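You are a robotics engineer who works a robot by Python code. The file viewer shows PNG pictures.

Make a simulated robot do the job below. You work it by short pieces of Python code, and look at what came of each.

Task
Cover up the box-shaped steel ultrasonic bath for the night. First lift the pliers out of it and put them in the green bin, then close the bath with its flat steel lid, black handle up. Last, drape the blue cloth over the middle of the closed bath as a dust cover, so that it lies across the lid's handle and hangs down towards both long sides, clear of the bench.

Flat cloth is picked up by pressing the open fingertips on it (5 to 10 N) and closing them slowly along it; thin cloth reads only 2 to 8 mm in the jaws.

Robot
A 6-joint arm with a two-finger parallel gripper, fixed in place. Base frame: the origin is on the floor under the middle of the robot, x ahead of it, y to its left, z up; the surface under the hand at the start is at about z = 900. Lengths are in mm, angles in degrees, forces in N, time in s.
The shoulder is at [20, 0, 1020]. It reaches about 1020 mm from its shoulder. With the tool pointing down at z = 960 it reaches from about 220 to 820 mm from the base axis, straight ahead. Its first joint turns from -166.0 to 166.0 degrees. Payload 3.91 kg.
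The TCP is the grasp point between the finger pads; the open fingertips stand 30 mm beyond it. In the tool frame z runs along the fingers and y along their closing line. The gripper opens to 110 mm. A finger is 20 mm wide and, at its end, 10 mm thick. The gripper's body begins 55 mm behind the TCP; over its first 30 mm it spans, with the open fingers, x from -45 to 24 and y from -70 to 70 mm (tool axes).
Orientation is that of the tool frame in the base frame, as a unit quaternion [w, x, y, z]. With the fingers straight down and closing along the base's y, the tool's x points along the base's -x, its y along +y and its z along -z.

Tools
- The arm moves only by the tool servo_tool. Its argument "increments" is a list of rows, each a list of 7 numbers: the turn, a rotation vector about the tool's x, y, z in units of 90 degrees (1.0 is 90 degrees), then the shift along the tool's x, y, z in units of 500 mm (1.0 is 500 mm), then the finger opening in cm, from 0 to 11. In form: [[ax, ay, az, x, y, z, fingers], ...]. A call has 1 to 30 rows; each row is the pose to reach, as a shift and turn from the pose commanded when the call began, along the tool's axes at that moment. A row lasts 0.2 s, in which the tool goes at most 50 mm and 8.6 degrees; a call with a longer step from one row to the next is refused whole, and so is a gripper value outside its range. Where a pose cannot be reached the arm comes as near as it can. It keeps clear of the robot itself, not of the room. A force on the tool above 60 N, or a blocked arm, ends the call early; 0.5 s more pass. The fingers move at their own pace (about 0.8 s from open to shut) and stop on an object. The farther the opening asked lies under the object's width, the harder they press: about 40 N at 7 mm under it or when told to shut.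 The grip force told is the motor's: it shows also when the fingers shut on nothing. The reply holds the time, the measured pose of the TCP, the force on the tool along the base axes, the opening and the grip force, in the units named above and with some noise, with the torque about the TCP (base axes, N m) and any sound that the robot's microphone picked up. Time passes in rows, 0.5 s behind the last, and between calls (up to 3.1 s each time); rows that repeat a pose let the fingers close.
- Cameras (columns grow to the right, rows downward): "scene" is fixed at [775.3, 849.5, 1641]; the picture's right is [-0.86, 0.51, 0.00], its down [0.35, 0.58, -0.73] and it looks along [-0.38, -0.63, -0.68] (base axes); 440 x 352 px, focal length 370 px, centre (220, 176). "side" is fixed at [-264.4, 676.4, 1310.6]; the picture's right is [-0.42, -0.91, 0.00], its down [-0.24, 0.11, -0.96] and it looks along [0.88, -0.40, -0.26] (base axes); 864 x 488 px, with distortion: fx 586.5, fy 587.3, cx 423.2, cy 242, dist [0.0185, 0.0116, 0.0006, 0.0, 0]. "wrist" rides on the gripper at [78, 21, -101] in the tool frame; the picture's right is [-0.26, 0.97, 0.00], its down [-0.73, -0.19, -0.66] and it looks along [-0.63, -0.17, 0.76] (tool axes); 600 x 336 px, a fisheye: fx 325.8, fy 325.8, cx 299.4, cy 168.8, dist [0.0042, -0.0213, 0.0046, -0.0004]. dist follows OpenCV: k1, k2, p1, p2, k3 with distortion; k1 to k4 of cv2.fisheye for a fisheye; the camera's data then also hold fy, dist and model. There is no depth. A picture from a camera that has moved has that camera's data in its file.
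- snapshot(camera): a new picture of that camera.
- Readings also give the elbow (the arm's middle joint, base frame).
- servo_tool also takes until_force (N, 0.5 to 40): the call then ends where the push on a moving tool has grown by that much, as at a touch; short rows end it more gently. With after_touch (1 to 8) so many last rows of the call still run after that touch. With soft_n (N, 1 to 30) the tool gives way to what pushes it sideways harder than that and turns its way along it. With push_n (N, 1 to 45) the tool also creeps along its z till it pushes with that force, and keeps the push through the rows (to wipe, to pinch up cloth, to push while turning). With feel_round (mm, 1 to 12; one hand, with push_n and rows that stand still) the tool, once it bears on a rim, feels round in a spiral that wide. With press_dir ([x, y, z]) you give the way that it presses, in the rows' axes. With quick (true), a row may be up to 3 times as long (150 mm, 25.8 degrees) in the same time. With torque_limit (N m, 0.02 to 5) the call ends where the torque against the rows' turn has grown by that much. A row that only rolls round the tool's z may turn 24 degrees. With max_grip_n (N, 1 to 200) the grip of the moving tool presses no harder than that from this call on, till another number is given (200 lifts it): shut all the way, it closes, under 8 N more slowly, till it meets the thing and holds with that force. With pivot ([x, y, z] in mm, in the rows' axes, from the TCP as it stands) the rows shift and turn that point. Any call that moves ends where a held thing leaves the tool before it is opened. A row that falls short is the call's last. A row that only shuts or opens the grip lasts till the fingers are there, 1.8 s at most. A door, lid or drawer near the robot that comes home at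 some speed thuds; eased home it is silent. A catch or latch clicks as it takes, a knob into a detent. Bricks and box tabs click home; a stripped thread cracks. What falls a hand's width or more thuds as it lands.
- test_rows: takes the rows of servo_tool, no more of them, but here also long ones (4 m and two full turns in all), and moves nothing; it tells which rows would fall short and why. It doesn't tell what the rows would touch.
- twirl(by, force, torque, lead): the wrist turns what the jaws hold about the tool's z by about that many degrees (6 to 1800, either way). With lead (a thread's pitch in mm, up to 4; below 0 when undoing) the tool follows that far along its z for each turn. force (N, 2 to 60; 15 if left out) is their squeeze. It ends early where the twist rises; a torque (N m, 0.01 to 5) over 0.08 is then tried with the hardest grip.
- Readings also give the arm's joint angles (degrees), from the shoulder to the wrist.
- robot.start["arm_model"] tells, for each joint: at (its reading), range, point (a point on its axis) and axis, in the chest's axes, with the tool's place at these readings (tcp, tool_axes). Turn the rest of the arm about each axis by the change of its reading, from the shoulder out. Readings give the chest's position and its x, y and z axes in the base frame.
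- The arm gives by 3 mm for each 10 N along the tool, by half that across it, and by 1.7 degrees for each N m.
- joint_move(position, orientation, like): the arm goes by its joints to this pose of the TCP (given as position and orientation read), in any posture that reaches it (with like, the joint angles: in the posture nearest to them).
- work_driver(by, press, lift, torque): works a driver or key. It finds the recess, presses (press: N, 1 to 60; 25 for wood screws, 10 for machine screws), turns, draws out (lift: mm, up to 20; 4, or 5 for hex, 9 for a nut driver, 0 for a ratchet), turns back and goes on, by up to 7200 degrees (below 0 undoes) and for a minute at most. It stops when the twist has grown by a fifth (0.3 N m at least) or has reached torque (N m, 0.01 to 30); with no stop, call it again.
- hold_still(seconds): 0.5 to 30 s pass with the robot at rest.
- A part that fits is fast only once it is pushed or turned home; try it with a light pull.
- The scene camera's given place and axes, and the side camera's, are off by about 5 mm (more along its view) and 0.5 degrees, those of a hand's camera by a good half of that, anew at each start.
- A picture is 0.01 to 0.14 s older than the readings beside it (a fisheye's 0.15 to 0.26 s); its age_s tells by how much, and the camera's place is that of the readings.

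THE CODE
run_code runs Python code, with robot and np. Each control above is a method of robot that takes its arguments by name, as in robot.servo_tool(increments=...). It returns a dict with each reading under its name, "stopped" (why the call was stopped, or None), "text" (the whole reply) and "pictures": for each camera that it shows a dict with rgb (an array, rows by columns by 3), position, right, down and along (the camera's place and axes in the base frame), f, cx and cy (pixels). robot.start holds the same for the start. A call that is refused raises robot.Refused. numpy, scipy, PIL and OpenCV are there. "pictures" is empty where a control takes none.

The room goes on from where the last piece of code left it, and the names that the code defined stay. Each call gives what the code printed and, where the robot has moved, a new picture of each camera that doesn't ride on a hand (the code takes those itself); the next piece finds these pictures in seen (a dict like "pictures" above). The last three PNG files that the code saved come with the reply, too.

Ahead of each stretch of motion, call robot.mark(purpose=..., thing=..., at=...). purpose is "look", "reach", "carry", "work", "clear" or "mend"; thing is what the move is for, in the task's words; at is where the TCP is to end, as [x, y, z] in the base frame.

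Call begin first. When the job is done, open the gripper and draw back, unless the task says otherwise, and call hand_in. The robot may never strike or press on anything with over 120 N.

Request:
begin()

```text
The code runs in /workdir/runs/start0.
time: 0.0
position: [354.2, 103.4, 1294.2]
orientation: [0.001, 0.0, 1.0, 0.001]
ft_force: [-0.5, 0.2, 0.7]
moment: [-0.02, 0.04, 0.04]
finger_gap: 110.0
grip_force: 0.0
joint angles: [-17.2, -2.3, 0.0, 79.2, 0.1, 103.0, 17.2]
elbow: [-23.5, -12.7, 1440.1]
chest position: [0.2, 0.3, 1020.0]
chest axes: [[1.0, 0.0, 0.0], [0.0, 1.0, 0.0], [0.0, 0.0, 1.0]]
at 0 s; pictures: scene, side
```

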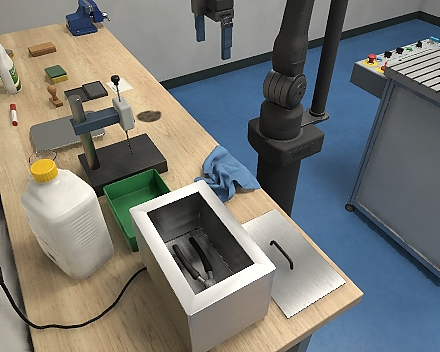

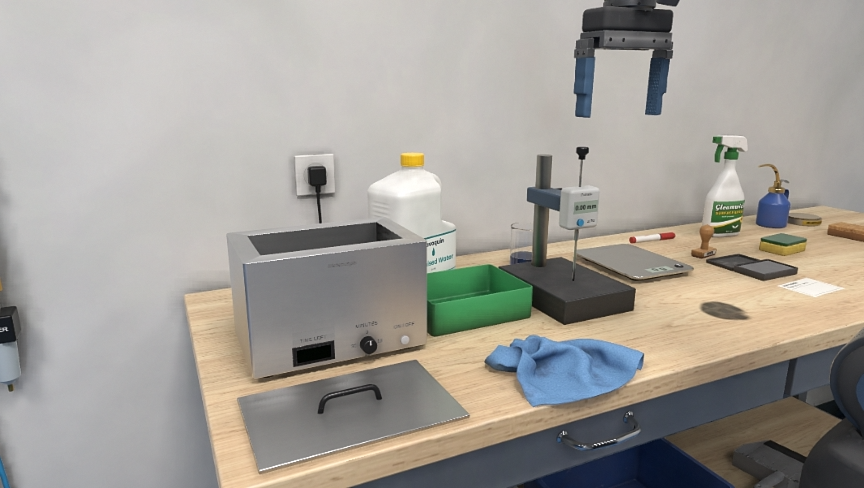

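```python
import numpy as np, cv2
from PIL import Image
print(robot.start.keys())
for k,v in robot.start.items():
    if k not in('pictures','text'): print(k,v)
for c,p in robot.start['pictures'].items():
    print(c,{k:v for k,v in p.items() if k!='rgb'})
w=robot.snapshot(camera='wrist')
print(w.keys())
pw=w['pictures']['wrist']
print({k:v for k,v in pw.items() if k!='rgb'})
def save(p,name,scale=2,crop=None):
    im=Image.fromarray(p['rgb'] if isinstance(p,dict) else p)
    if crop: im=im.crop(crop)
    im=im.resize((int(im.width*scale),int(im.height*scale)),Image.LANCZOS)
    im.save(name)
S0=robot.start['pictures']['scene'];D0=robot.start['pictures']['side'];W0=pw
save(S0,'a.png',3);save(D0,'b.png',3,(200,130,680,488));save(pw,'c.png',2)
```

```text
dict_keys(['stopped', 'text', 'time', 'position', 'orientation', 'ft_force', 'moment', 'finger_gap', 'grip_force', 'joint angles', 'elbow', 'chest position', 'chest axes', 'pictures', 'arm_model'])
stopped None
time 0.0
position [354.2, 103.4, 1294.2]
orientation [0.001, 0.0, 1.0, 0.001]
ft_force [-0.5, 0.2, 0.7]
moment [-0.02, 0.04, 0.04]
finger_gap 110.0
grip_force 0.0
joint angles [-17.2, -2.3, 0.0, 79.2, 0.1, 103.0, 17.2]
elbow [-23.5, -12.7, 1440.1]
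chest position [0.2, 0.3, 1020.0]
chest axes [[1.0, 0.0, 0.0], [0.0, 1.0, 0.0], [0.0, 0.0, 1.0]]
arm_model {'at': [-17.2, -2.34, 0.0, 79.21, 0.1, 103.04, 17.18], 'range': [[-164.0, 164.0], [-84.0, 118.0], [0.0, 0.0], [2.0, 152.0], [-164.0, 164.0], [-115.0, 115.0], [-172.0, 172.0]], 'point': [[20.0, 0.0, -170.0], [20.0, 0.0, 0.0], [15.1, -1.5, 125.9], [-25.0, -13.9, 418.4], [100.5, 24.9, 418.3], [353.6, 103.2, 480.1], [353.7, 103.4, 410.1]], 'axis': [[0.0, 0.0, -1.0], [-0.2957, 0.9553, 0.0], [0.0, 0.0, 0.0], [-0.2957, 0.9553, 0.0], [0.9303, 0.2879, 0.2273], [-0.296, 0.9552, 0.0017], [0.0011, 0.0022, -1.0]], 'slides': [False, False, False, False, False, False, False], 'tcp': [353.8, 103.7, 275.1], 'tool_axes': [[-1.0, -0.0007, -0.0011], [-0.0007, 1.0, 0.0022], [0.0011, 0.0022, -1.0]]}
scene {'position': array([ 775.3,  849.5, 1641. ]), 'right': array([-0.8575,  0.5144,  0.    ]), 'down': array([ 0.3503,  0.5839, -0.7324]), 'along': array([-0.3768, -0.6281, -0.6809]), 'f': 369.9, 'cx': 220.0, 'cy': 176.0, 'age_s': 0.098}
wrist {'position': array([ 275.8,  122.5, 1394.2]), 'right': array([0.257 , 0.9664, 0.0016]), 'down': array([ 0.7288, -0.1949,  0.6565]), 'along': array([ 0.6347, -0.1675, -0.7544]), 'f': 325.8, 'cx': 299.4, 'cy': 168.8, 'fy': 325.8, 'dist': array([ 0.0042, -0.0213,  0.0046, -0.0004]), 'model': 'fisheye', 'age_s': 0.201}
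side {'position': array([-264.4,  676.4, 1310.6]), 'right': array([-0.4179, -0.9085,  0.    ]), 'down': array([-0.2407,  0.1107, -0.9643]), 'along': array([ 0.876 , -0.4029, -0.2649]), 'f': 586.5, 'cx': 423.2, 'cy': 242.0, 'fy': 587.3, 'dist': array([0.0185, 0.0116, 0.0006, 0.    , 0.    ]), 'model': 'radial', 'age_s': 0.081}
dict_keys(['stopped', 'text', 'taken', 'pictures'])
{'position': array([ 275.8,  122.5, 1394.2]), 'right': array([0.257 , 0.9664, 0.0016]), 'down': array([ 0.7288, -0.1949,  0.6565]), 'along': array([ 0.6347, -0.1675, -0.7544]), 'f': 325.8, 'cx': 299.4, 'cy': 168.8, 'fy': 325.8, 'dist': array([ 0.0042, -0.0213,  0.0046, -0.0004]), 'model': 'fisheye', 'age_s': 0.201}
at 0 s; pictures: a.png, b.png, c.png
```

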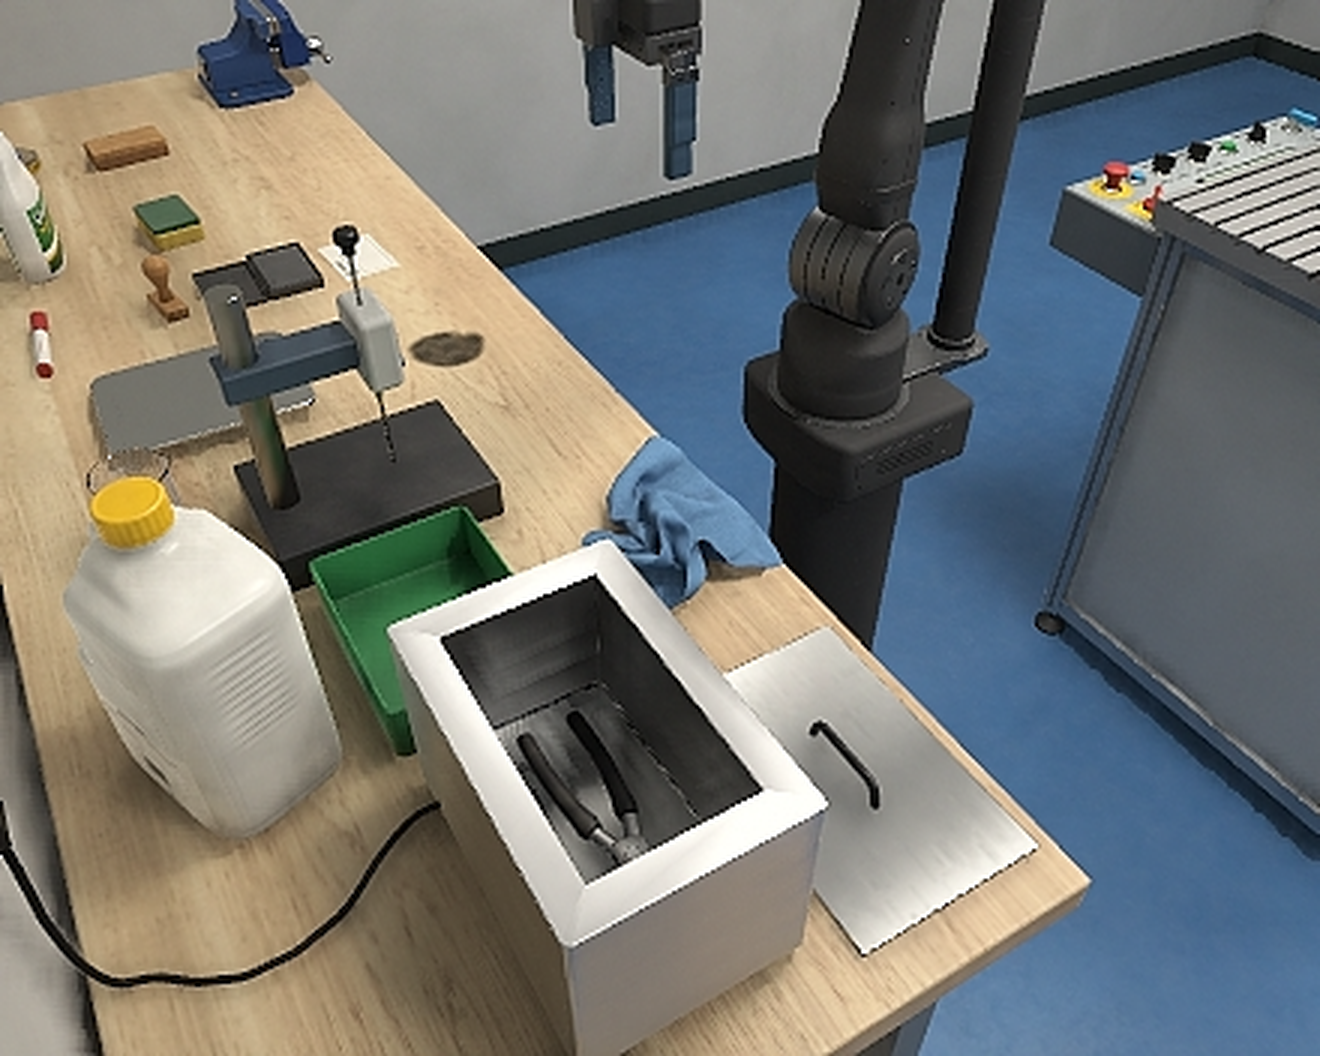

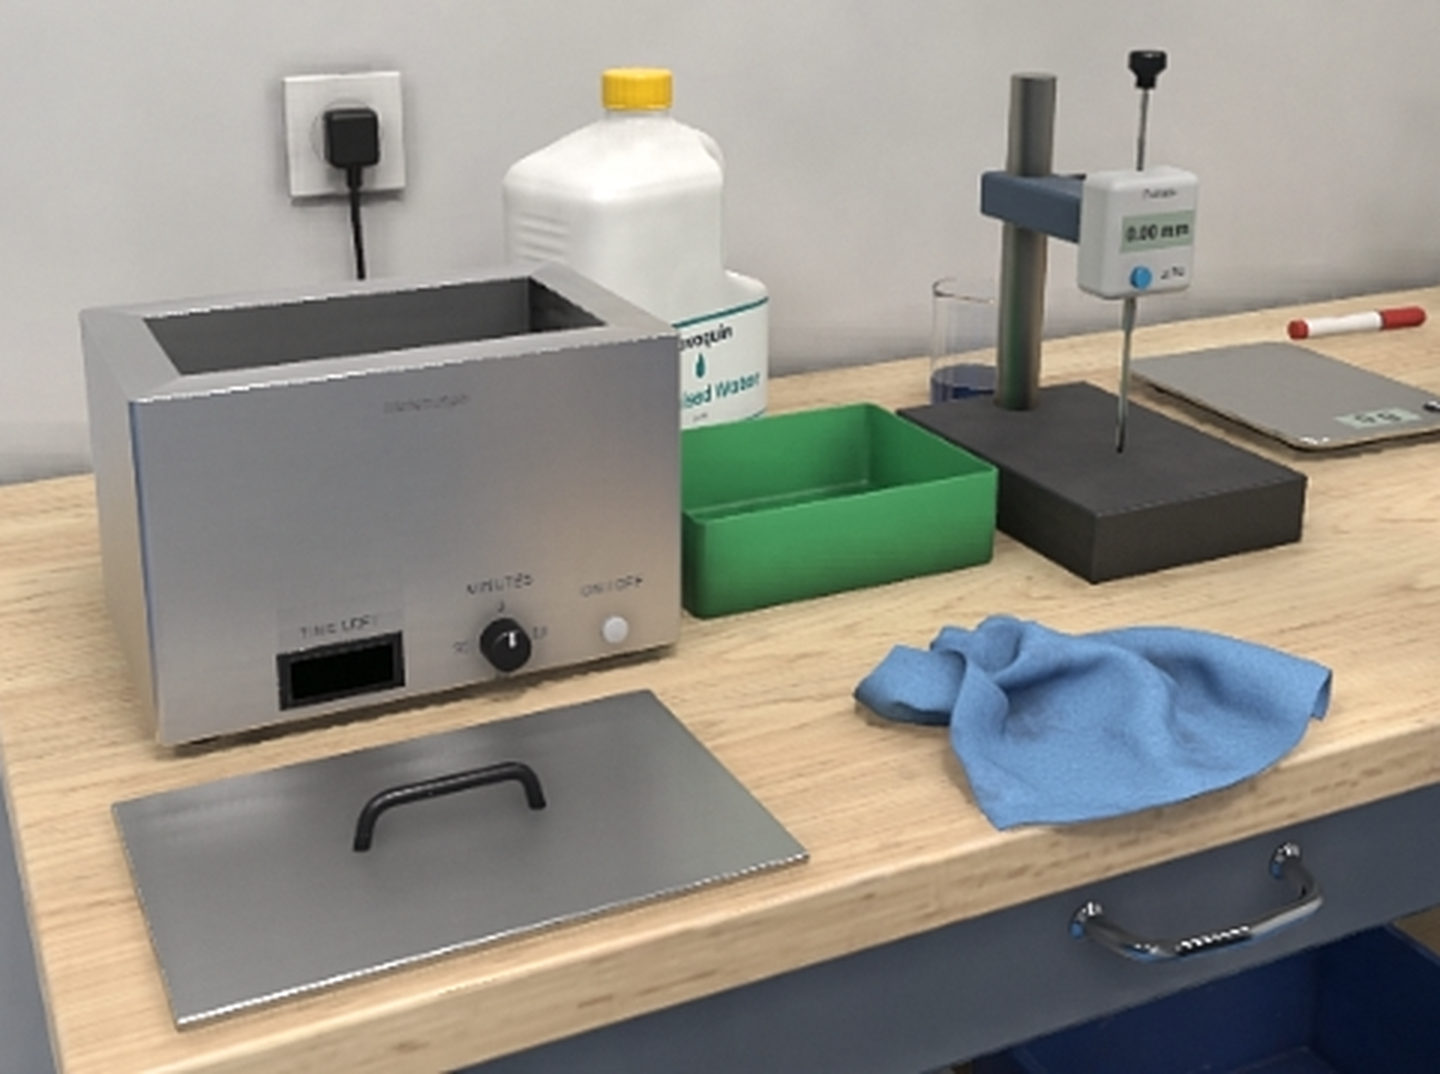

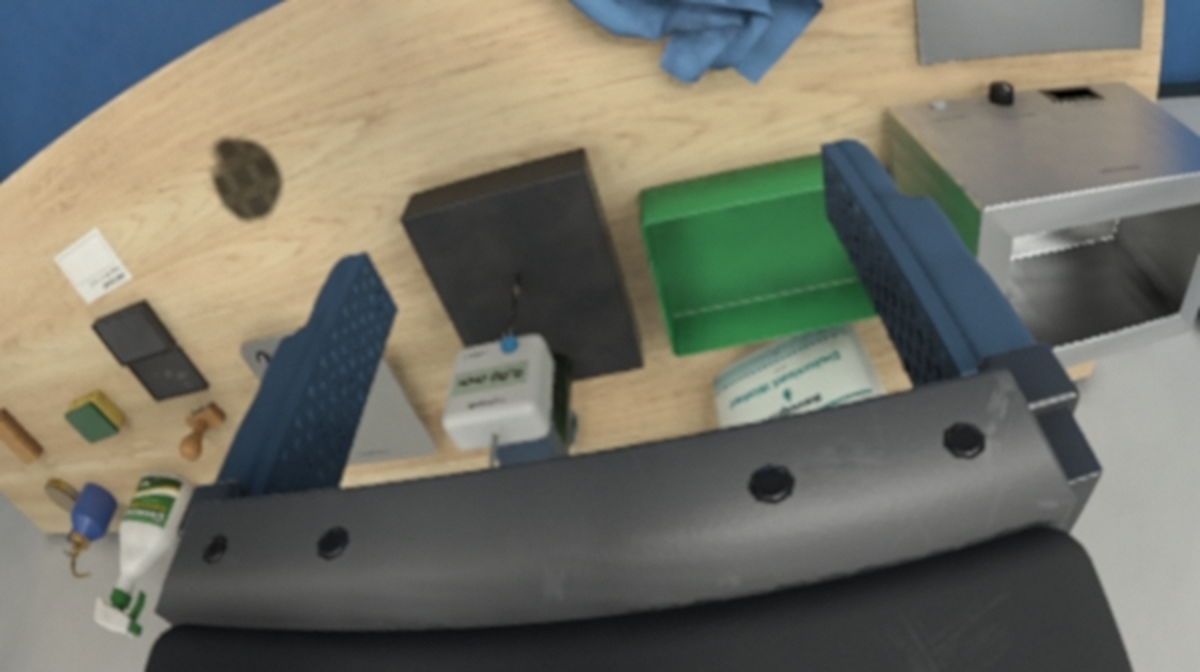

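```python
from scipy.spatial.transform import Rotation as Rot
def Kof(p): return np.array([[p['f'],0,p['cx']],[0,p.get('fy',p['f']),p['cy']],[0,0,1.]])
def Rc(p): return np.stack([p['right'],p['down'],p['along']],1)
def ray(p,uv):
    uv=np.array(uv,float).reshape(1,1,2);K=Kof(p);m=p.get('model')
    if m=='fisheye': n=cv2.fisheye.undistortPoints(uv,K,np.array(p['dist'],float))[0,0]
    elif m=='radial': n=cv2.undistortPoints(uv,K,np.array(p['dist'],float))[0,0]
    else: n=np.array([(uv[0,0,0]-p['cx'])/p['f'],(uv[0,0,1]-p['cy'])/p['f']])
    d=Rc(p)@np.array([n[0],n[1],1.]);return np.array(p['position'],float),d/np.linalg.norm(d)
def proj(p,X):
    X=np.array(X,float).reshape(-1,3);c=(X-p['position'])@Rc(p);K=Kof(p);m=p.get('model')
    if m=='fisheye':
        r=np.hypot(c[:,0],c[:,1]);th=np.arctan2(r,c[:,2]);k=p['dist']
        td=th*(1+k[0]*th**2+k[1]*th**4+k[2]*th**6+k[3]*th**8)
        return np.stack([p['cx']+p['f']*td*c[:,0]/r,p['cy']+p['f']*td*c[:,1]/r],1)
    d=np.array(p['dist'],float) if m=='radial' else np.zeros(5)
    return cv2.projectPoints(c,np.zeros(3),np.zeros(3),K,d)[0][:,0]
def onz(p,uv,z):
    o,d=ray(p,uv);return o+d*(z-o[2])/d[2]
def tri(*obs):
    A=np.zeros((3,3));b=np.zeros(3);rs=[ray(p,uv) for p,uv in obs]
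    for o,d in rs:
        M=np.eye(3)-np.outer(d,d);A+=M;b+=M@o
    X=np.linalg.solve(A,b)
    return X.round(1),[round(float(np.linalg.norm(np.cross(X-o,d))),1) for o,d in rs]
from PIL import ImageDraw
def zoom(p,name,crop,scale,step=10,pts=None,gamma=1.0):
    a=p['rgb']
    if gamma!=1: a=(255*(a/255.)**gamma).astype(np.uint8)
    im=Image.fromarray(a).crop(crop);im=im.resize((int(im.width*scale),int(im.height*scale)),Image.BICUBIC)
    d=ImageDraw.Draw(im)
    if step:
        for u in range((crop[0]//step+1)*step,crop[2],step):
            x=(u-crop[0]+.5)*scale;d.line([x,0,x,8],fill='red');d.text((x-8,9),str(u),fill='red')
        for v in range((crop[1]//step+1)*step,crop[3],step):
            y=(v-crop[1]+.5)*scale;d.line([0,y,8,y],fill='red');d.text((9,y-5),str(v),fill='red')
    if pts is not None:
        for u,v in proj(p,pts):
            x=(u-crop[0]+.5)*scale;y=(v-crop[1]+.5)*scale;d.ellipse([x-3,y-3,x+3,y+3],outline='magenta',width=2)
    im.save(name)
np.set_printoptions(suppress=True,precision=2,linewidth=160)
s=lambda u,v:(S0,(u/3-.5,v/3-.5)); dd=lambda u,v:(D0,(u/3+200-.5,v/3+130-.5)); ww=lambda u,v:(W0,(u/2-.5,v/2-.5))
print('bath outer top')
print(tri(s(608,540),dd(678,332),ww(984,208)))
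print(tri(s(827,804),dd(131,402)))
print(tri(s(570,948),dd(80,310)))
print(tri(s(388,628),dd(555,264)))
print('inner')
print(tri(s(596,574),dd(608,324),ww(1012,238)))
print(tri(s(763,789),dd(180,376)))
print(tri(s(586,884),dd(143,318)))
print(tri(s(440,638),dd(530,276)))
print('lid')
print(tri(s(830,627),dd(808,856)))
print(tri(s(1037,849),dd(179,1025)))
print(tri(s(864,953),dd(112,804),ww(1141,47)))
print(tri(dd(648,689),ww(921,64)))
print('handle feet')
print(tri(s(814,733),dd(537,806)),tri(s(875,806),dd(361,849)))
print('bin')
print(tri(s(466,506),dd(998,467),ww(641,222)))
print(tri(s(310,562),dd(872,403),ww(675,355)))
print(onz(*dd(695,520),955),onz(*s(390,718),955))
print('pliers')
for z in (905,930,960): print(z,onz(*s(525,737),z),onz(*s(574,714),z),onz(*s(628,848),z),onz(*s(603,684),z))
zoom(S0,'a.png',(120,165,290,330),7,gamma=.7)
zoom(S0,'b.png',(180,135,275,215),12)
zoom(D0,'c.png',(470,320,660,420),7)
```

```text
bath outer top
(array([ 503.6,  316. , 1076.5]), [2.1, 4.8, 4.8])
(array([ 502.8,  583.8, 1079.1]), [0.4, 0.4])
(array([ 673.4,  585. , 1080.6]), [0.7, 0.7])
(array([ 674.1,  319.7, 1079.5]), [0.4, 0.4])
inner
(array([ 529.9,  342.4, 1077. ]), [3.6, 5.3, 6.0])
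(array([ 529.9,  557.6, 1080.7]), [0.3, 0.3])
(array([ 648.5,  556.7, 1079.3]), [0.2, 0.2])
(array([ 647.2,  345.7, 1080.1]), [1.2, 1.2])
lid
(array([304.4, 354.3, 905.8]), [2.8, 2.8])
(array([307. , 610.6, 903.6]), [2.4, 2.4])
(array([469.8, 608.1, 902.8]), [2.6, 4.0, 4.7])
(array([471.4, 347.3, 904. ]), [3.9, 3.9])
handle feet
(array([387.6, 442.6, 907.5]), [1.5, 1.5]) (array([388.3, 521.3, 906.3]), [1.6, 1.6])
bin
(array([536.7,  93.5, 960.1]), [5.5, 6.2, 6.5])
(array([683.4,  91.2, 957.6]), [3.6, 5.4, 5.2])
[559.81 282.75 955.  ] [683.73 291.74 955.  ]
pliers
905 [590.08 325.57 905.  ] [545.2  325.39 905.  ] [568.51 456.32 905.  ] [509.41 309.94 905.  ]
930 [596.37 343.37 930.  ] [553.01 343.2  930.  ] [575.53 469.68 930.  ] [518.44 328.26 930.  ]
960 [603.92 364.73 960.  ] [562.39 364.56 960.  ] [583.96 485.7  960.  ] [529.28 350.26 960.  ]
at 0 s; pictures: a.png, b.png, c.png
```

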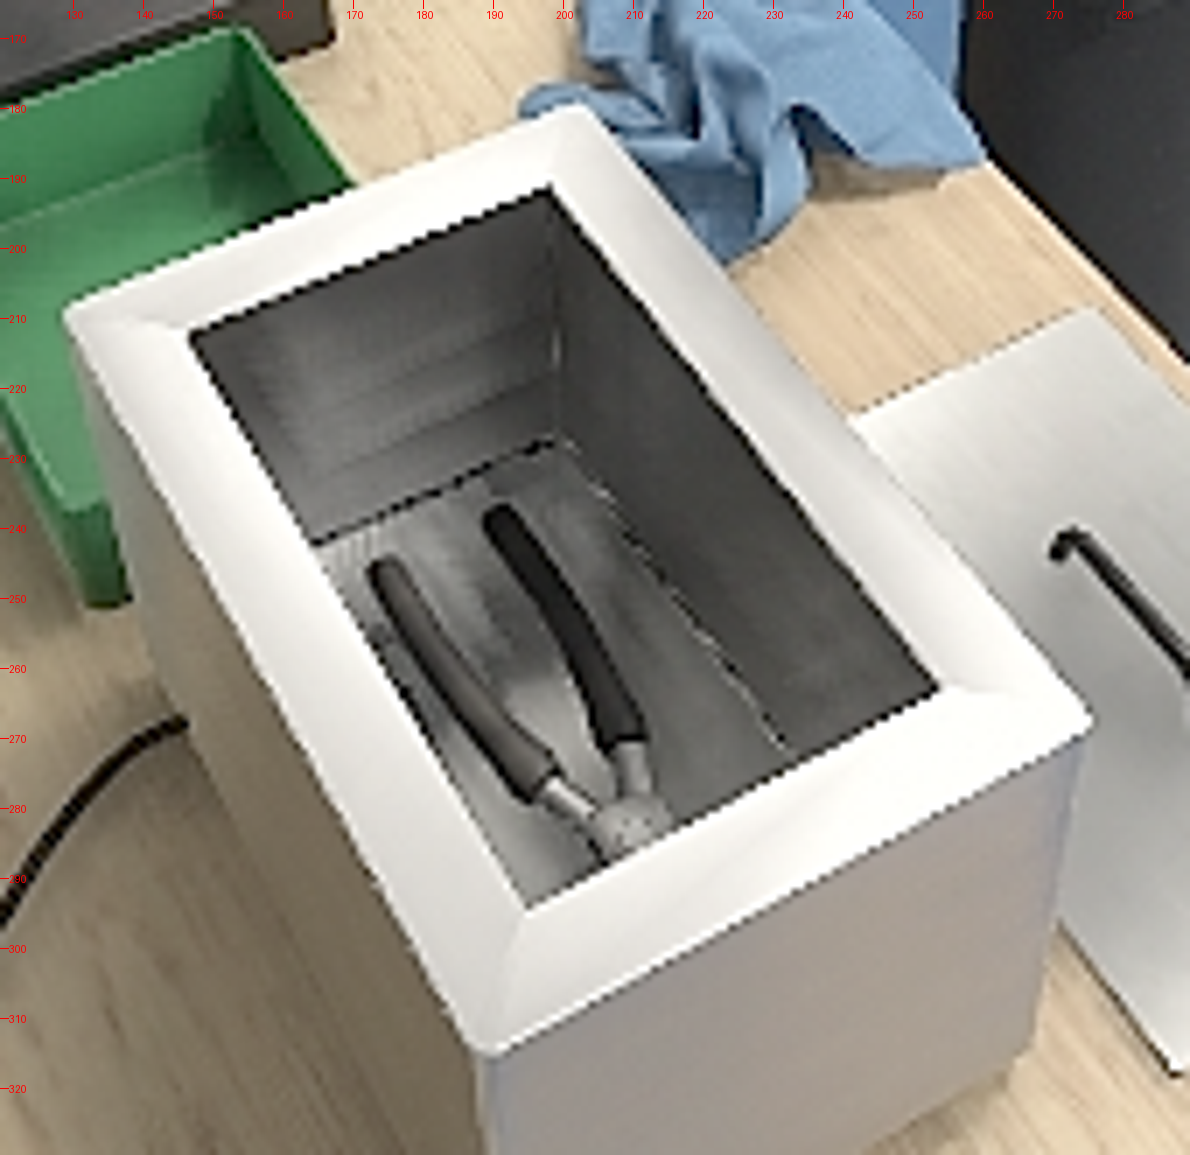

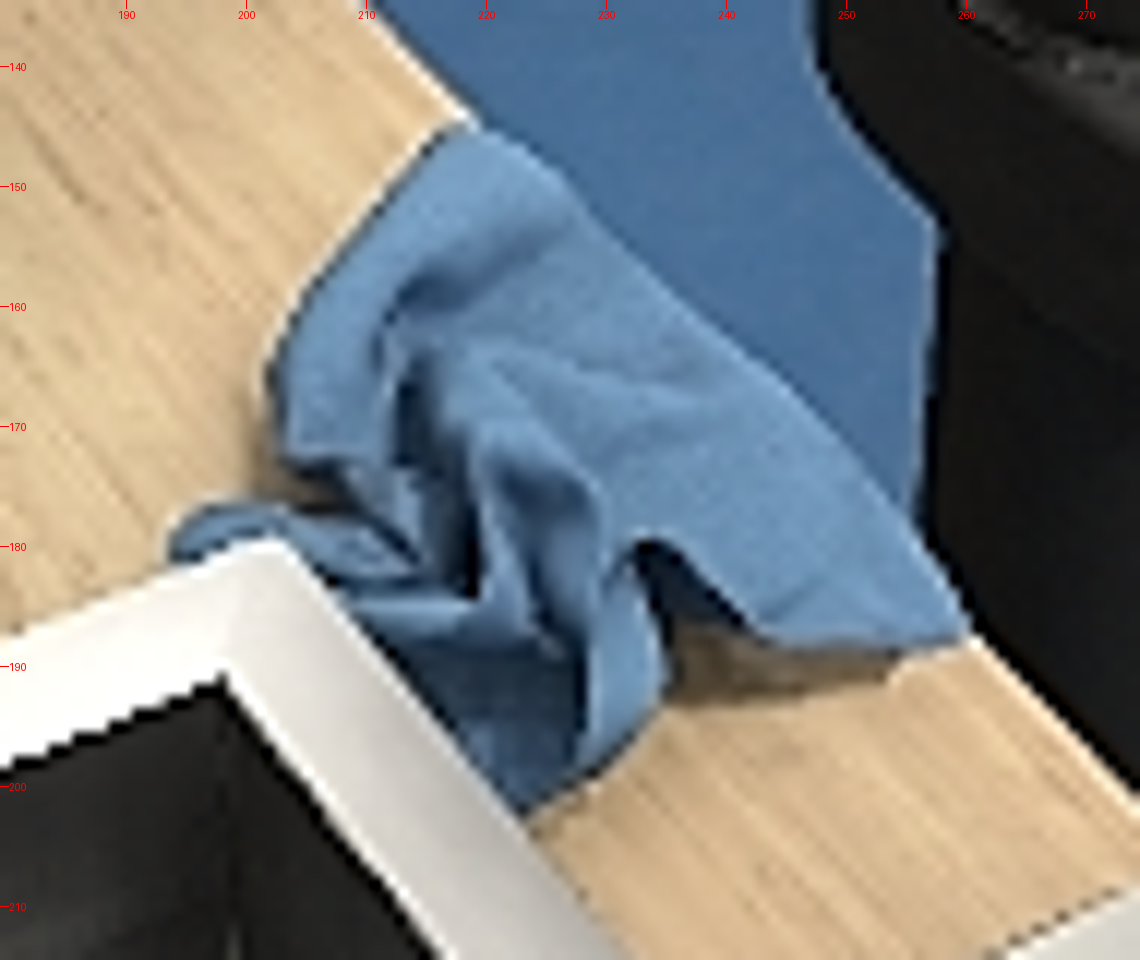

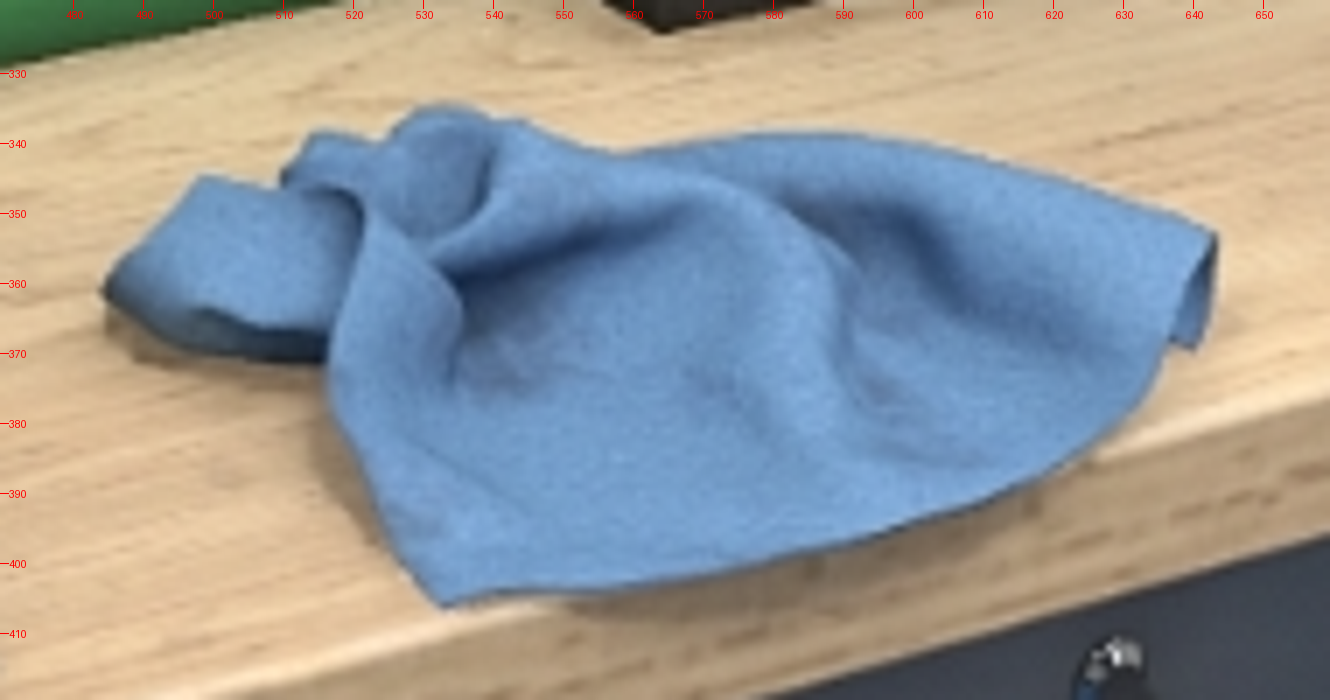

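```python
P0=np.array(robot.start['position'])
def Rq(q): return Rot.from_quat([q[1],q[2],q[3],q[0]]).as_matrix()
R0=Rq(robot.start['orientation'])
box=[[x,y,z] for x in(-45,24) for y in(-70,70) for z in(-55,-85)]+[[x,y,30] for x in(-10,10) for y in(-55,55)]+[[78,21,-101]]
pts=P0+np.array(box)@R0.T
zoom(D0,'a.png',(545,0,705,130),8,pts=pts,gamma=.6)
zoom(S0,'b.png',(170,0,270,75),12,pts=pts,gamma=.6)
zoom(W0,'c.png',(0,0,600,336),2.3,step=50,pts=pts[:-1],gamma=.7)
```

```text
at 0 s; pictures: a.png, b.png, c.png
```

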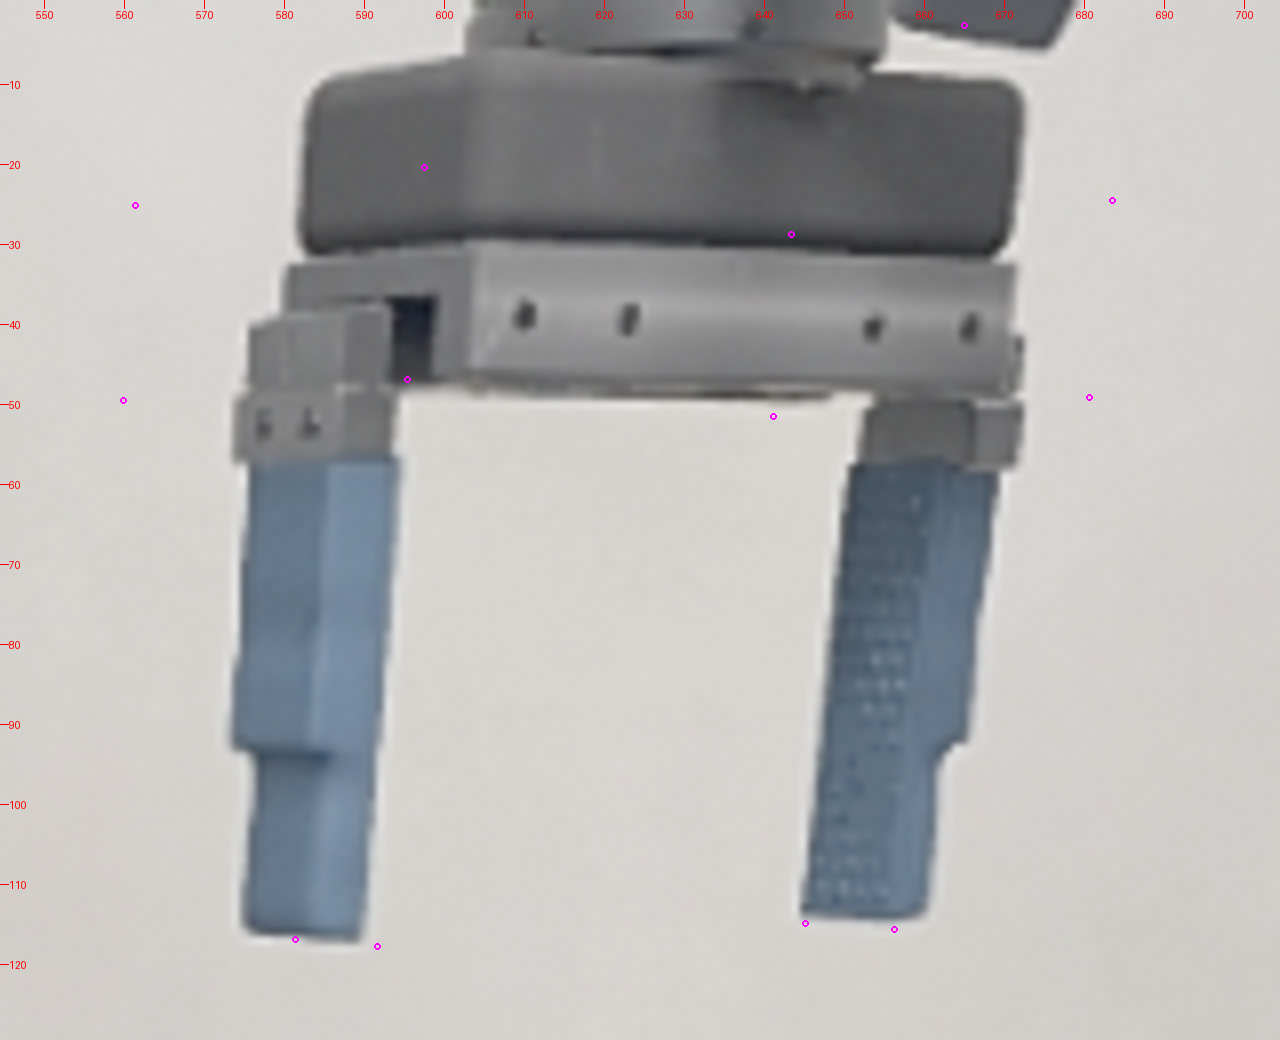

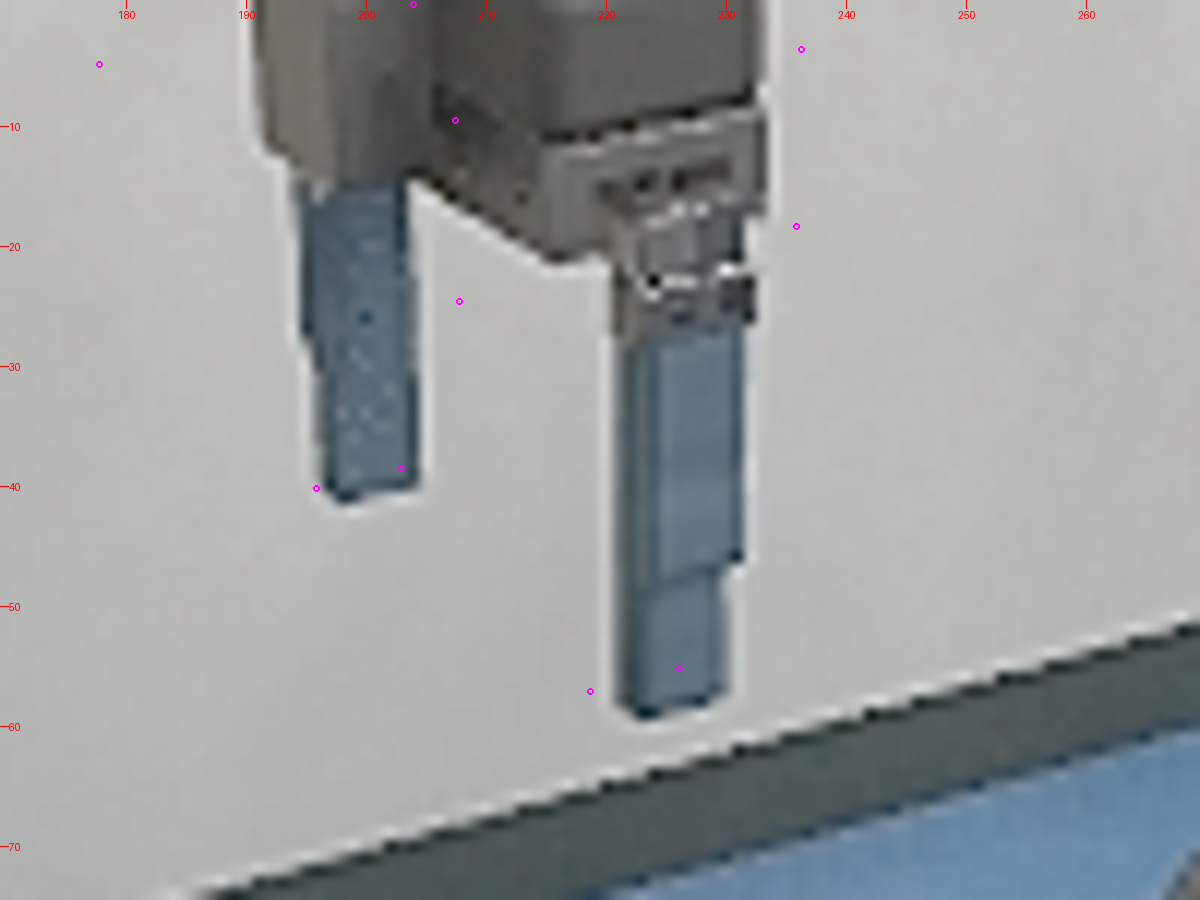

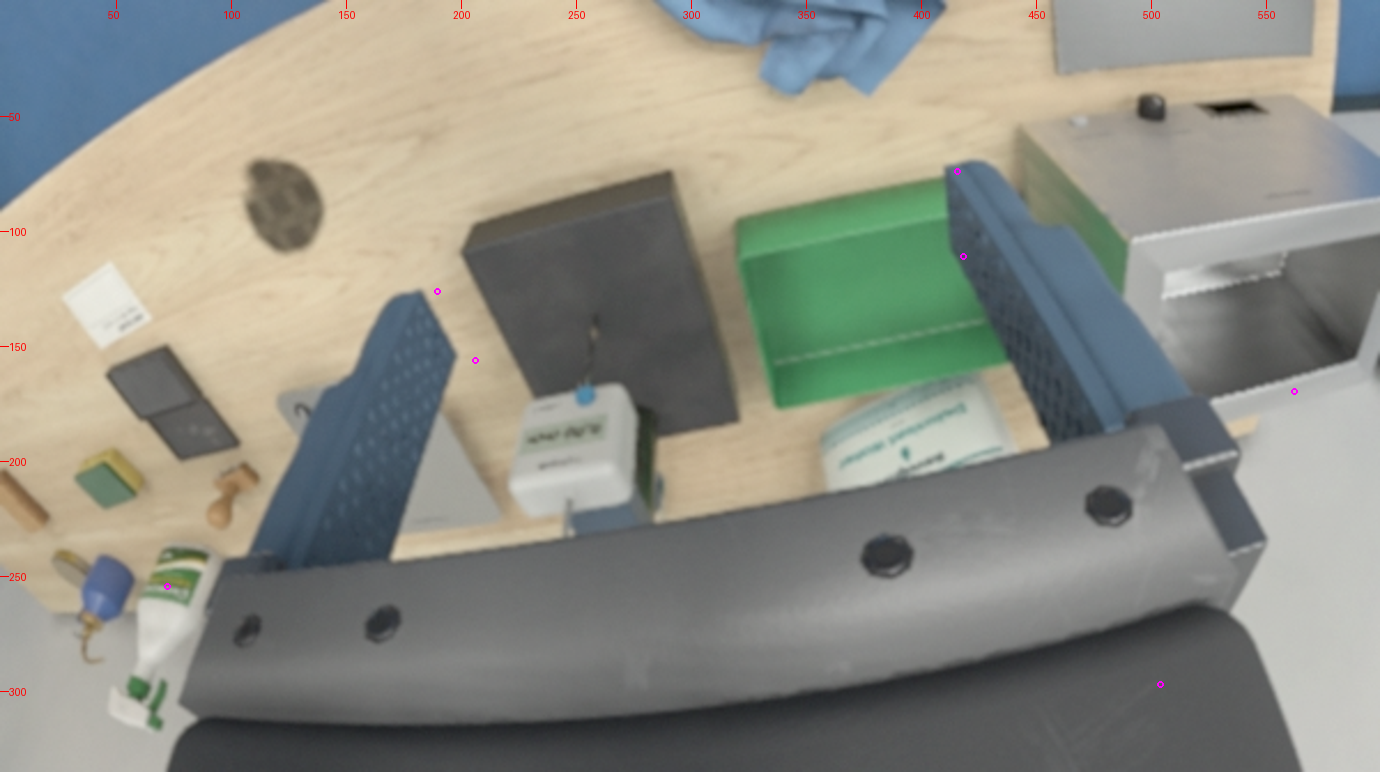

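```python
print('gauge knob',tri(s(346,235),dd(1147,58)))
print('gauge col',tri(s(223,295),dd(1033,76)))
print('jug cap',tri(s(131,500),dd(637,72)))
print('jug base',onz(*s(340,775),900),onz(*s(240,840),900),onz(*s(130,750),900))
for z in (950,955,960,965,970,980): print(z,onz(S0,(198.8,227),z),onz(W0,(558,118),z))
# rail width
def onplane(p,uv,n,c):
    o,d=ray(p,uv);n=np.array(n,float);return o+d*(c-o@n)/(d@n)
for uv in [(603.5,47),(671,48),(603.5,30),(671.5,32),(603,10),(672.5,12)]: print(uv,onplane(D0,uv,[1,0,0],P0[0]-24)-P0)
for uv in [(589.5,116),(655,114)]: print('tip',uv,onplane(D0,uv,[1,0,0],P0[0]-10)-P0)
for uv in [(1160/2.3,425/2.3),(222/2.3,575/2.3),(1235/2.3,590/2.3),(180/2.3,703/2.3)]: print('w',onplane(W0,uv,[1,0,0],P0[0]-24)-P0)

RD=np.array([[-1,0,0],[0,1,0],[0,0,-1.]])
def Ryaw(a): return Rot.from_euler('z',a,degrees=True).as_matrix()@RD
cmdP=P0.copy();cmdR=RD.copy();cmdG=11.0
from scipy.interpolate import PchipInterpolator,CubicSpline
def plan(wps,v=200,w=35,ease=True,minrows=1):
    """wps: list of (pos,R or None,grip or None); smooth path from the commanded pose"""
    Ps=[cmdP];Rs=[cmdR];Gs=[cmdG]
    for p,R,g in wps:
        Ps.append(np.array(p,float));Rs.append(Rs[-1] if R is None else R);Gs.append(Gs[-1] if g is None else g)
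    rv=np.array([Rot.from_matrix(cmdR.T@R).as_rotvec() for R in Rs]);Ps=np.array(Ps)
    dt=[max(np.linalg.norm(Ps[i+1]-Ps[i])/v,np.degrees(Rot.from_matrix(Rs[i].T@Rs[i+1]).magnitude())/w,1e-3) for i in range(len(wps))]
    T=np.r_[0,np.cumsum(dt)]
    f=PchipInterpolator(T,np.c_[Ps,rv,Gs])
    n=max(minrows,int(np.ceil(T[-1]/.2))+(1 if ease else 0))
    while True:
        wt=np.ones(n)
        if ease and n>=4: wt[0]=.5;wt[-1]=.35;wt[-2]=.75
        t=np.cumsum(wt)/wt.sum()*T[-1];X=f(np.r_[0,t])
        dp=np.linalg.norm(np.diff(X[:,:3],axis=0),axis=1).max()
        r=Rot.from_rotvec(X[:,3:6]);da=np.degrees((r[:-1].inv()*r[1:]).magnitude()).max()
        if dp<49 and da<8.4: break
        n+=1
    X=X[1:]
    rows=[list(np.r_[np.degrees(x[3:6])/90,cmdR.T@(x[:3]-cmdP)/500,np.clip(x[6],0,11)].astype(float)) for x in X]
    return [[float(a) for a in r] for r in rows],Ps[-1],Rs[-1],Gs[-1]
def show(r):
    print({k:r.get(k) for k in('time','position','orientation','ft_force','moment','finger_gap','grip_force','joint angles','stopped')})
    for l in r['text'].split('\n'):
        if not l.startswith(('time','position','orientation','ft_force','moment','finger_gap','grip_force','joint angles','elbow','chest')): print('  >',l)
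def go(wps,v=200,w=35,ease=True,hold=0,minrows=1,**kw):
    global cmdP,cmdR,cmdG,last
    rows,p,R,g=plan(wps,v,w,ease,minrows);rows+= [rows[-1]]*hold
    assert len(rows)<=30,len(rows)
    r=robot.servo_tool(increments=rows,**kw);last=r
    cmdP,cmdR,cmdG=p.copy(),R,g
    if r['stopped'] or 'push_n' in kw or 'soft_n' in kw:
        cmdP=np.array(r['position'],float)
        if np.degrees(Rot.from_matrix(R.T@Rq(r['orientation'])).magnitude())>1: cmdR=Rq(r['orientation'])
    show(r);return r
def test(wps,**k):
    rows=plan(wps,**k)[0];print(len(rows),robot.test_rows(increments=rows)['text'])
def snap(c): return robot.snapshot(camera=c)['pictures'][c]
test([((585,372,1165),Ryaw(90),7.0),((589,450,1120),None,None),((589,450,990),None,None)])
```

```text
gauge knob (array([ 565.6,  -11.8, 1192.5]), [2.2, 2.2])
gauge col (array([ 674. ,  -10.6, 1169.9]), [2.6, 2.6])
jug cap (array([ 792. ,  216.1, 1172. ]), [1.6, 1.6])
jug base [730.58 279.9  900.  ] [814.55 297.32 900.  ] [868.11 169.45 900.  ]
950 [528.41 339.5  950.  ] [652.99 560.8  950.  ]
955 [530.2  343.19 955.  ] [648.74 555.87 955.  ]
960 [531.99 346.88 960.  ] [644.5  550.93 960.  ]
965 [533.77 350.57 965.  ] [640.25 546.   965.  ]
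970 [535.56 354.26 970.  ] [636.01 541.07 970.  ]
980 [539.13 361.64 980.  ] [627.52 531.2  980.  ]
(603.5, 47) [-24.    57.37  55.31]
(671, 48) [-24.   -53.15  56.03]
(603.5, 30) [-24.    59.49  74.7 ]
(671.5, 32) [-24.   -50.91  75.38]
(603, 10) [-24.    62.71  97.03]
(672.5, 12) [-24.   -48.78  99.11]
tip (589.5, 116) [-10.    58.92 -27.52]
tip (655, 114) [-10.   -52.2  -27.78]
w [-24.    52.27  54.91]
w [-24.   -58.26  53.74]
w [-24.    51.23  74.45]
w [-24.   -56.79  73.08]
29 every row is in reach
at 0 s; pictures: scene, side
```

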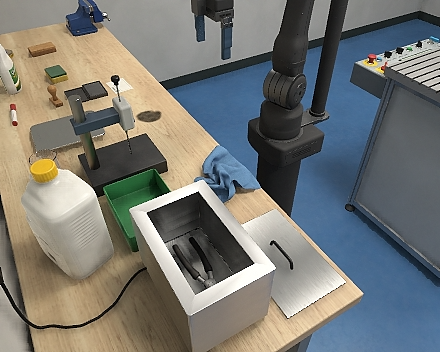

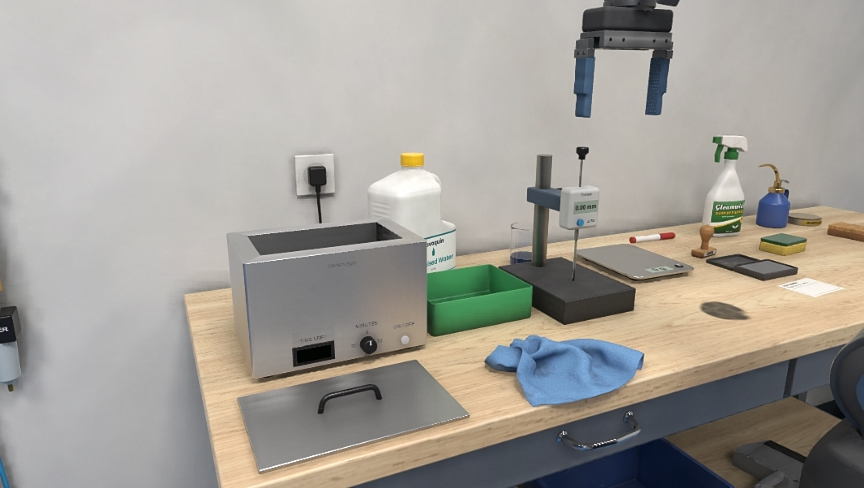

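```python
robot.mark(purpose='reach',thing='pliers',at=[589,455,988])
r=go([((587,385,1160),Ryaw(90),7.4)],v=200,w=40)
robot.hold_still(seconds=0.5) if False else None
W1=snap('wrist');P1=np.array(r['position']);R1=Rq(r['orientation'])
inner=np.array([[530,344,1080],[648,344,1080],[648,557,1080],[530,557,1080],[648,557,955],[530,557,955]])
zoom(W1,'a.png',(0,0,600,336),2.4,step=50,pts=inner,gamma=.7)
print({k:v for k,v in W1.items() if k!='rgb'})
```

```text
{'time': 3.1, 'position': [585.4, 382.5, 1164.2], 'orientation': [0.001, 0.708, -0.707, -0.001], 'ft_force': [0.6, -0.3, 0.2], 'moment': [0.02, 0.0, 0.0], 'finger_gap': 74.1, 'grip_force': 0.0, 'joint angles': [-34.0, 46.6, 0.0, 33.6, 0.1, 99.9, -56.0], 'stopped': None}
  > joints allow a turn about the tool's z of: [220.0, -110.0]
{'position': array([ 565.8,  303.2, 1263.9]), 'right': array([-0.97,  0.26,  0.  ]), 'down': array([0.19, 0.73, 0.66]), 'along': array([ 0.17,  0.63, -0.76]), 'f': 325.8, 'cx': 299.4, 'cy': 168.8, 'fy': 325.8, 'dist': array([ 0.  , -0.02,  0.  , -0.  ]), 'model': 'fisheye', 'age_s': 0.172}
at 3 s; pictures: scene, side, a.png
```

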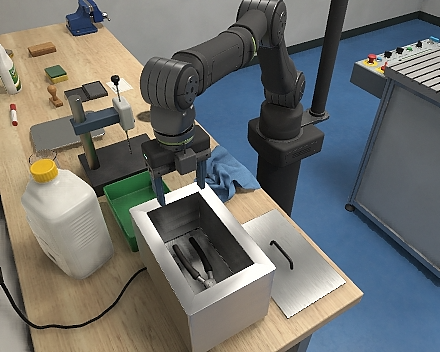

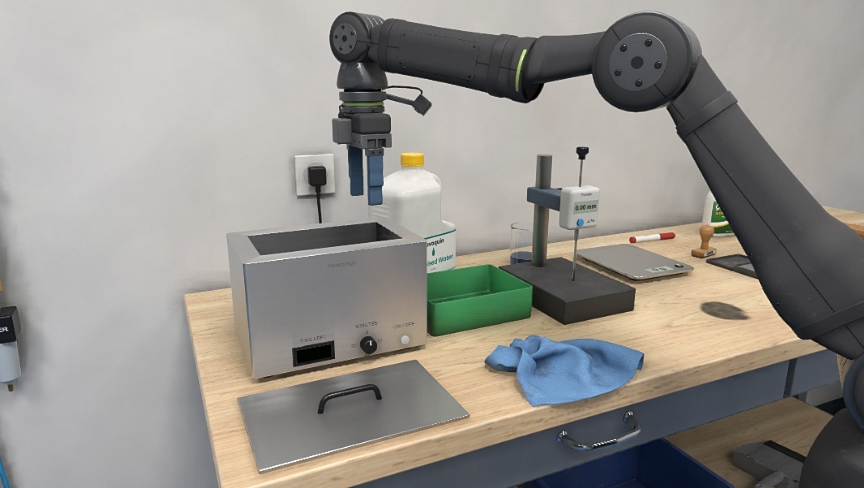

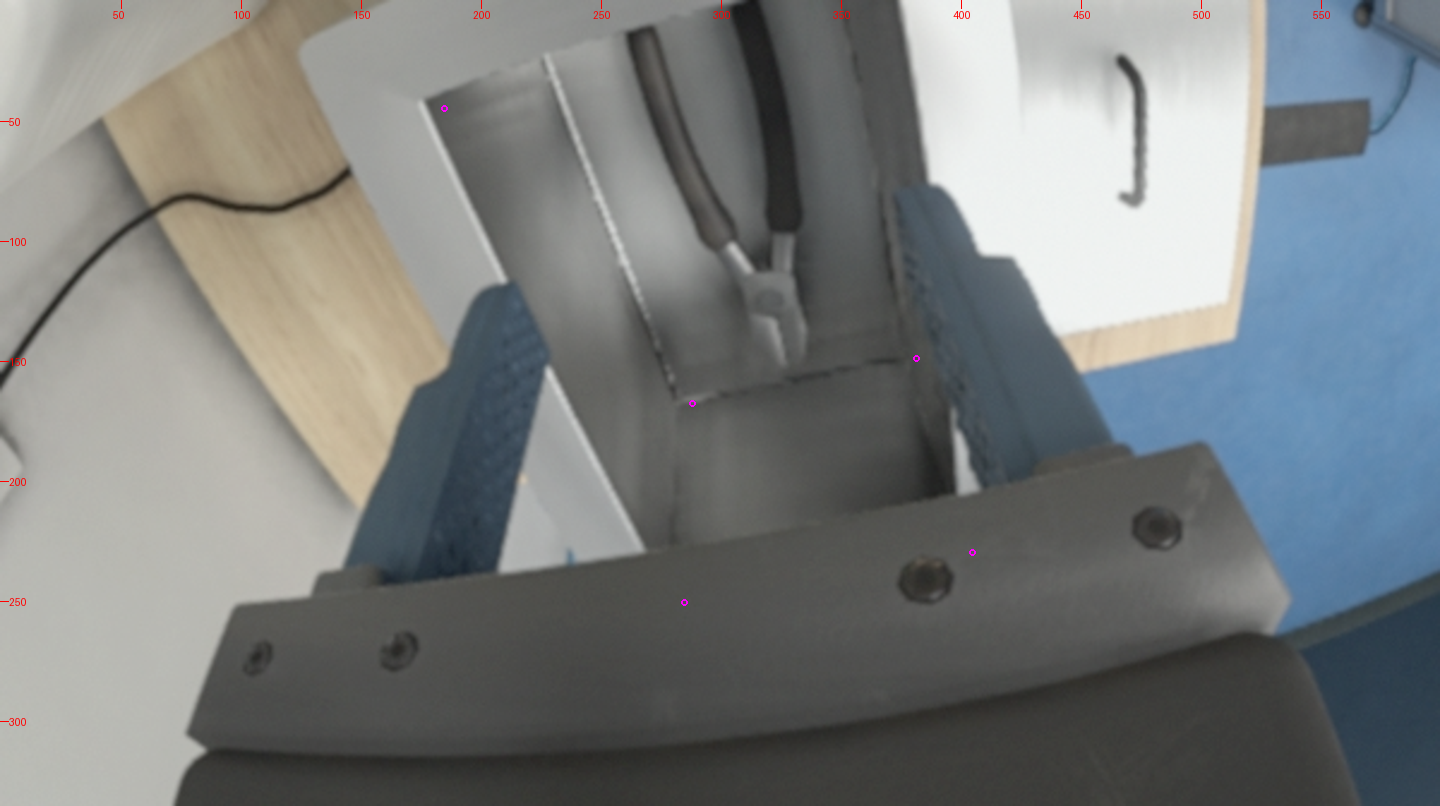

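```python
def snapn(c,n=4):
    ps=[snap(c) for _ in range(n)];p=dict(ps[-1])
    p['rgb']=np.mean([q['rgb'] for q in ps],0).round().astype(np.uint8)
    for k in('position','right','down','along'): p[k]=np.mean([q[k] for q in ps],0)
    return p
W1=snapn('wrist');S1=snapn('scene',2);D1=snapn('side',2)
# nominal camera mount from start
Rtc=R0.T@Rc(W0);ptc=R0.T@(W0['position']-P0)
print(ptc,Rtc.round(4).tolist())
def toolpose(W):
    R=Rc(W)@Rtc.T;U,_,V=np.linalg.svd(R);R=U@V
    return W['position']-R@ptc,R
p,R=toolpose(W1);print(W1['position'],p,Rot.from_matrix(Ryaw(90).T@R).as_rotvec(degrees=True))
print(robot.snapshot(camera='wrist')['text'])
zoom(D1,'a.png',(310,80,450,250),7,gamma=.7)
zoom(S1,'b.png',(125,120,225,220),11,gamma=.7)
zoom(W1,'c.png',(110,0,440,260),4,step=20,gamma=.8)
```

```text
[  78.2    19.3  -100.12] [[-0.257, -0.7301, -0.6332], [0.9664, -0.1936, -0.169], [0.0008, -0.6554, 0.7553]]
[ 565.8  303.2 1263.9] [ 584.98  381.47 1163.82] [-0.08 -0.05  0.02]
taken
at 3 s; pictures: a.png, b.png, c.png
```

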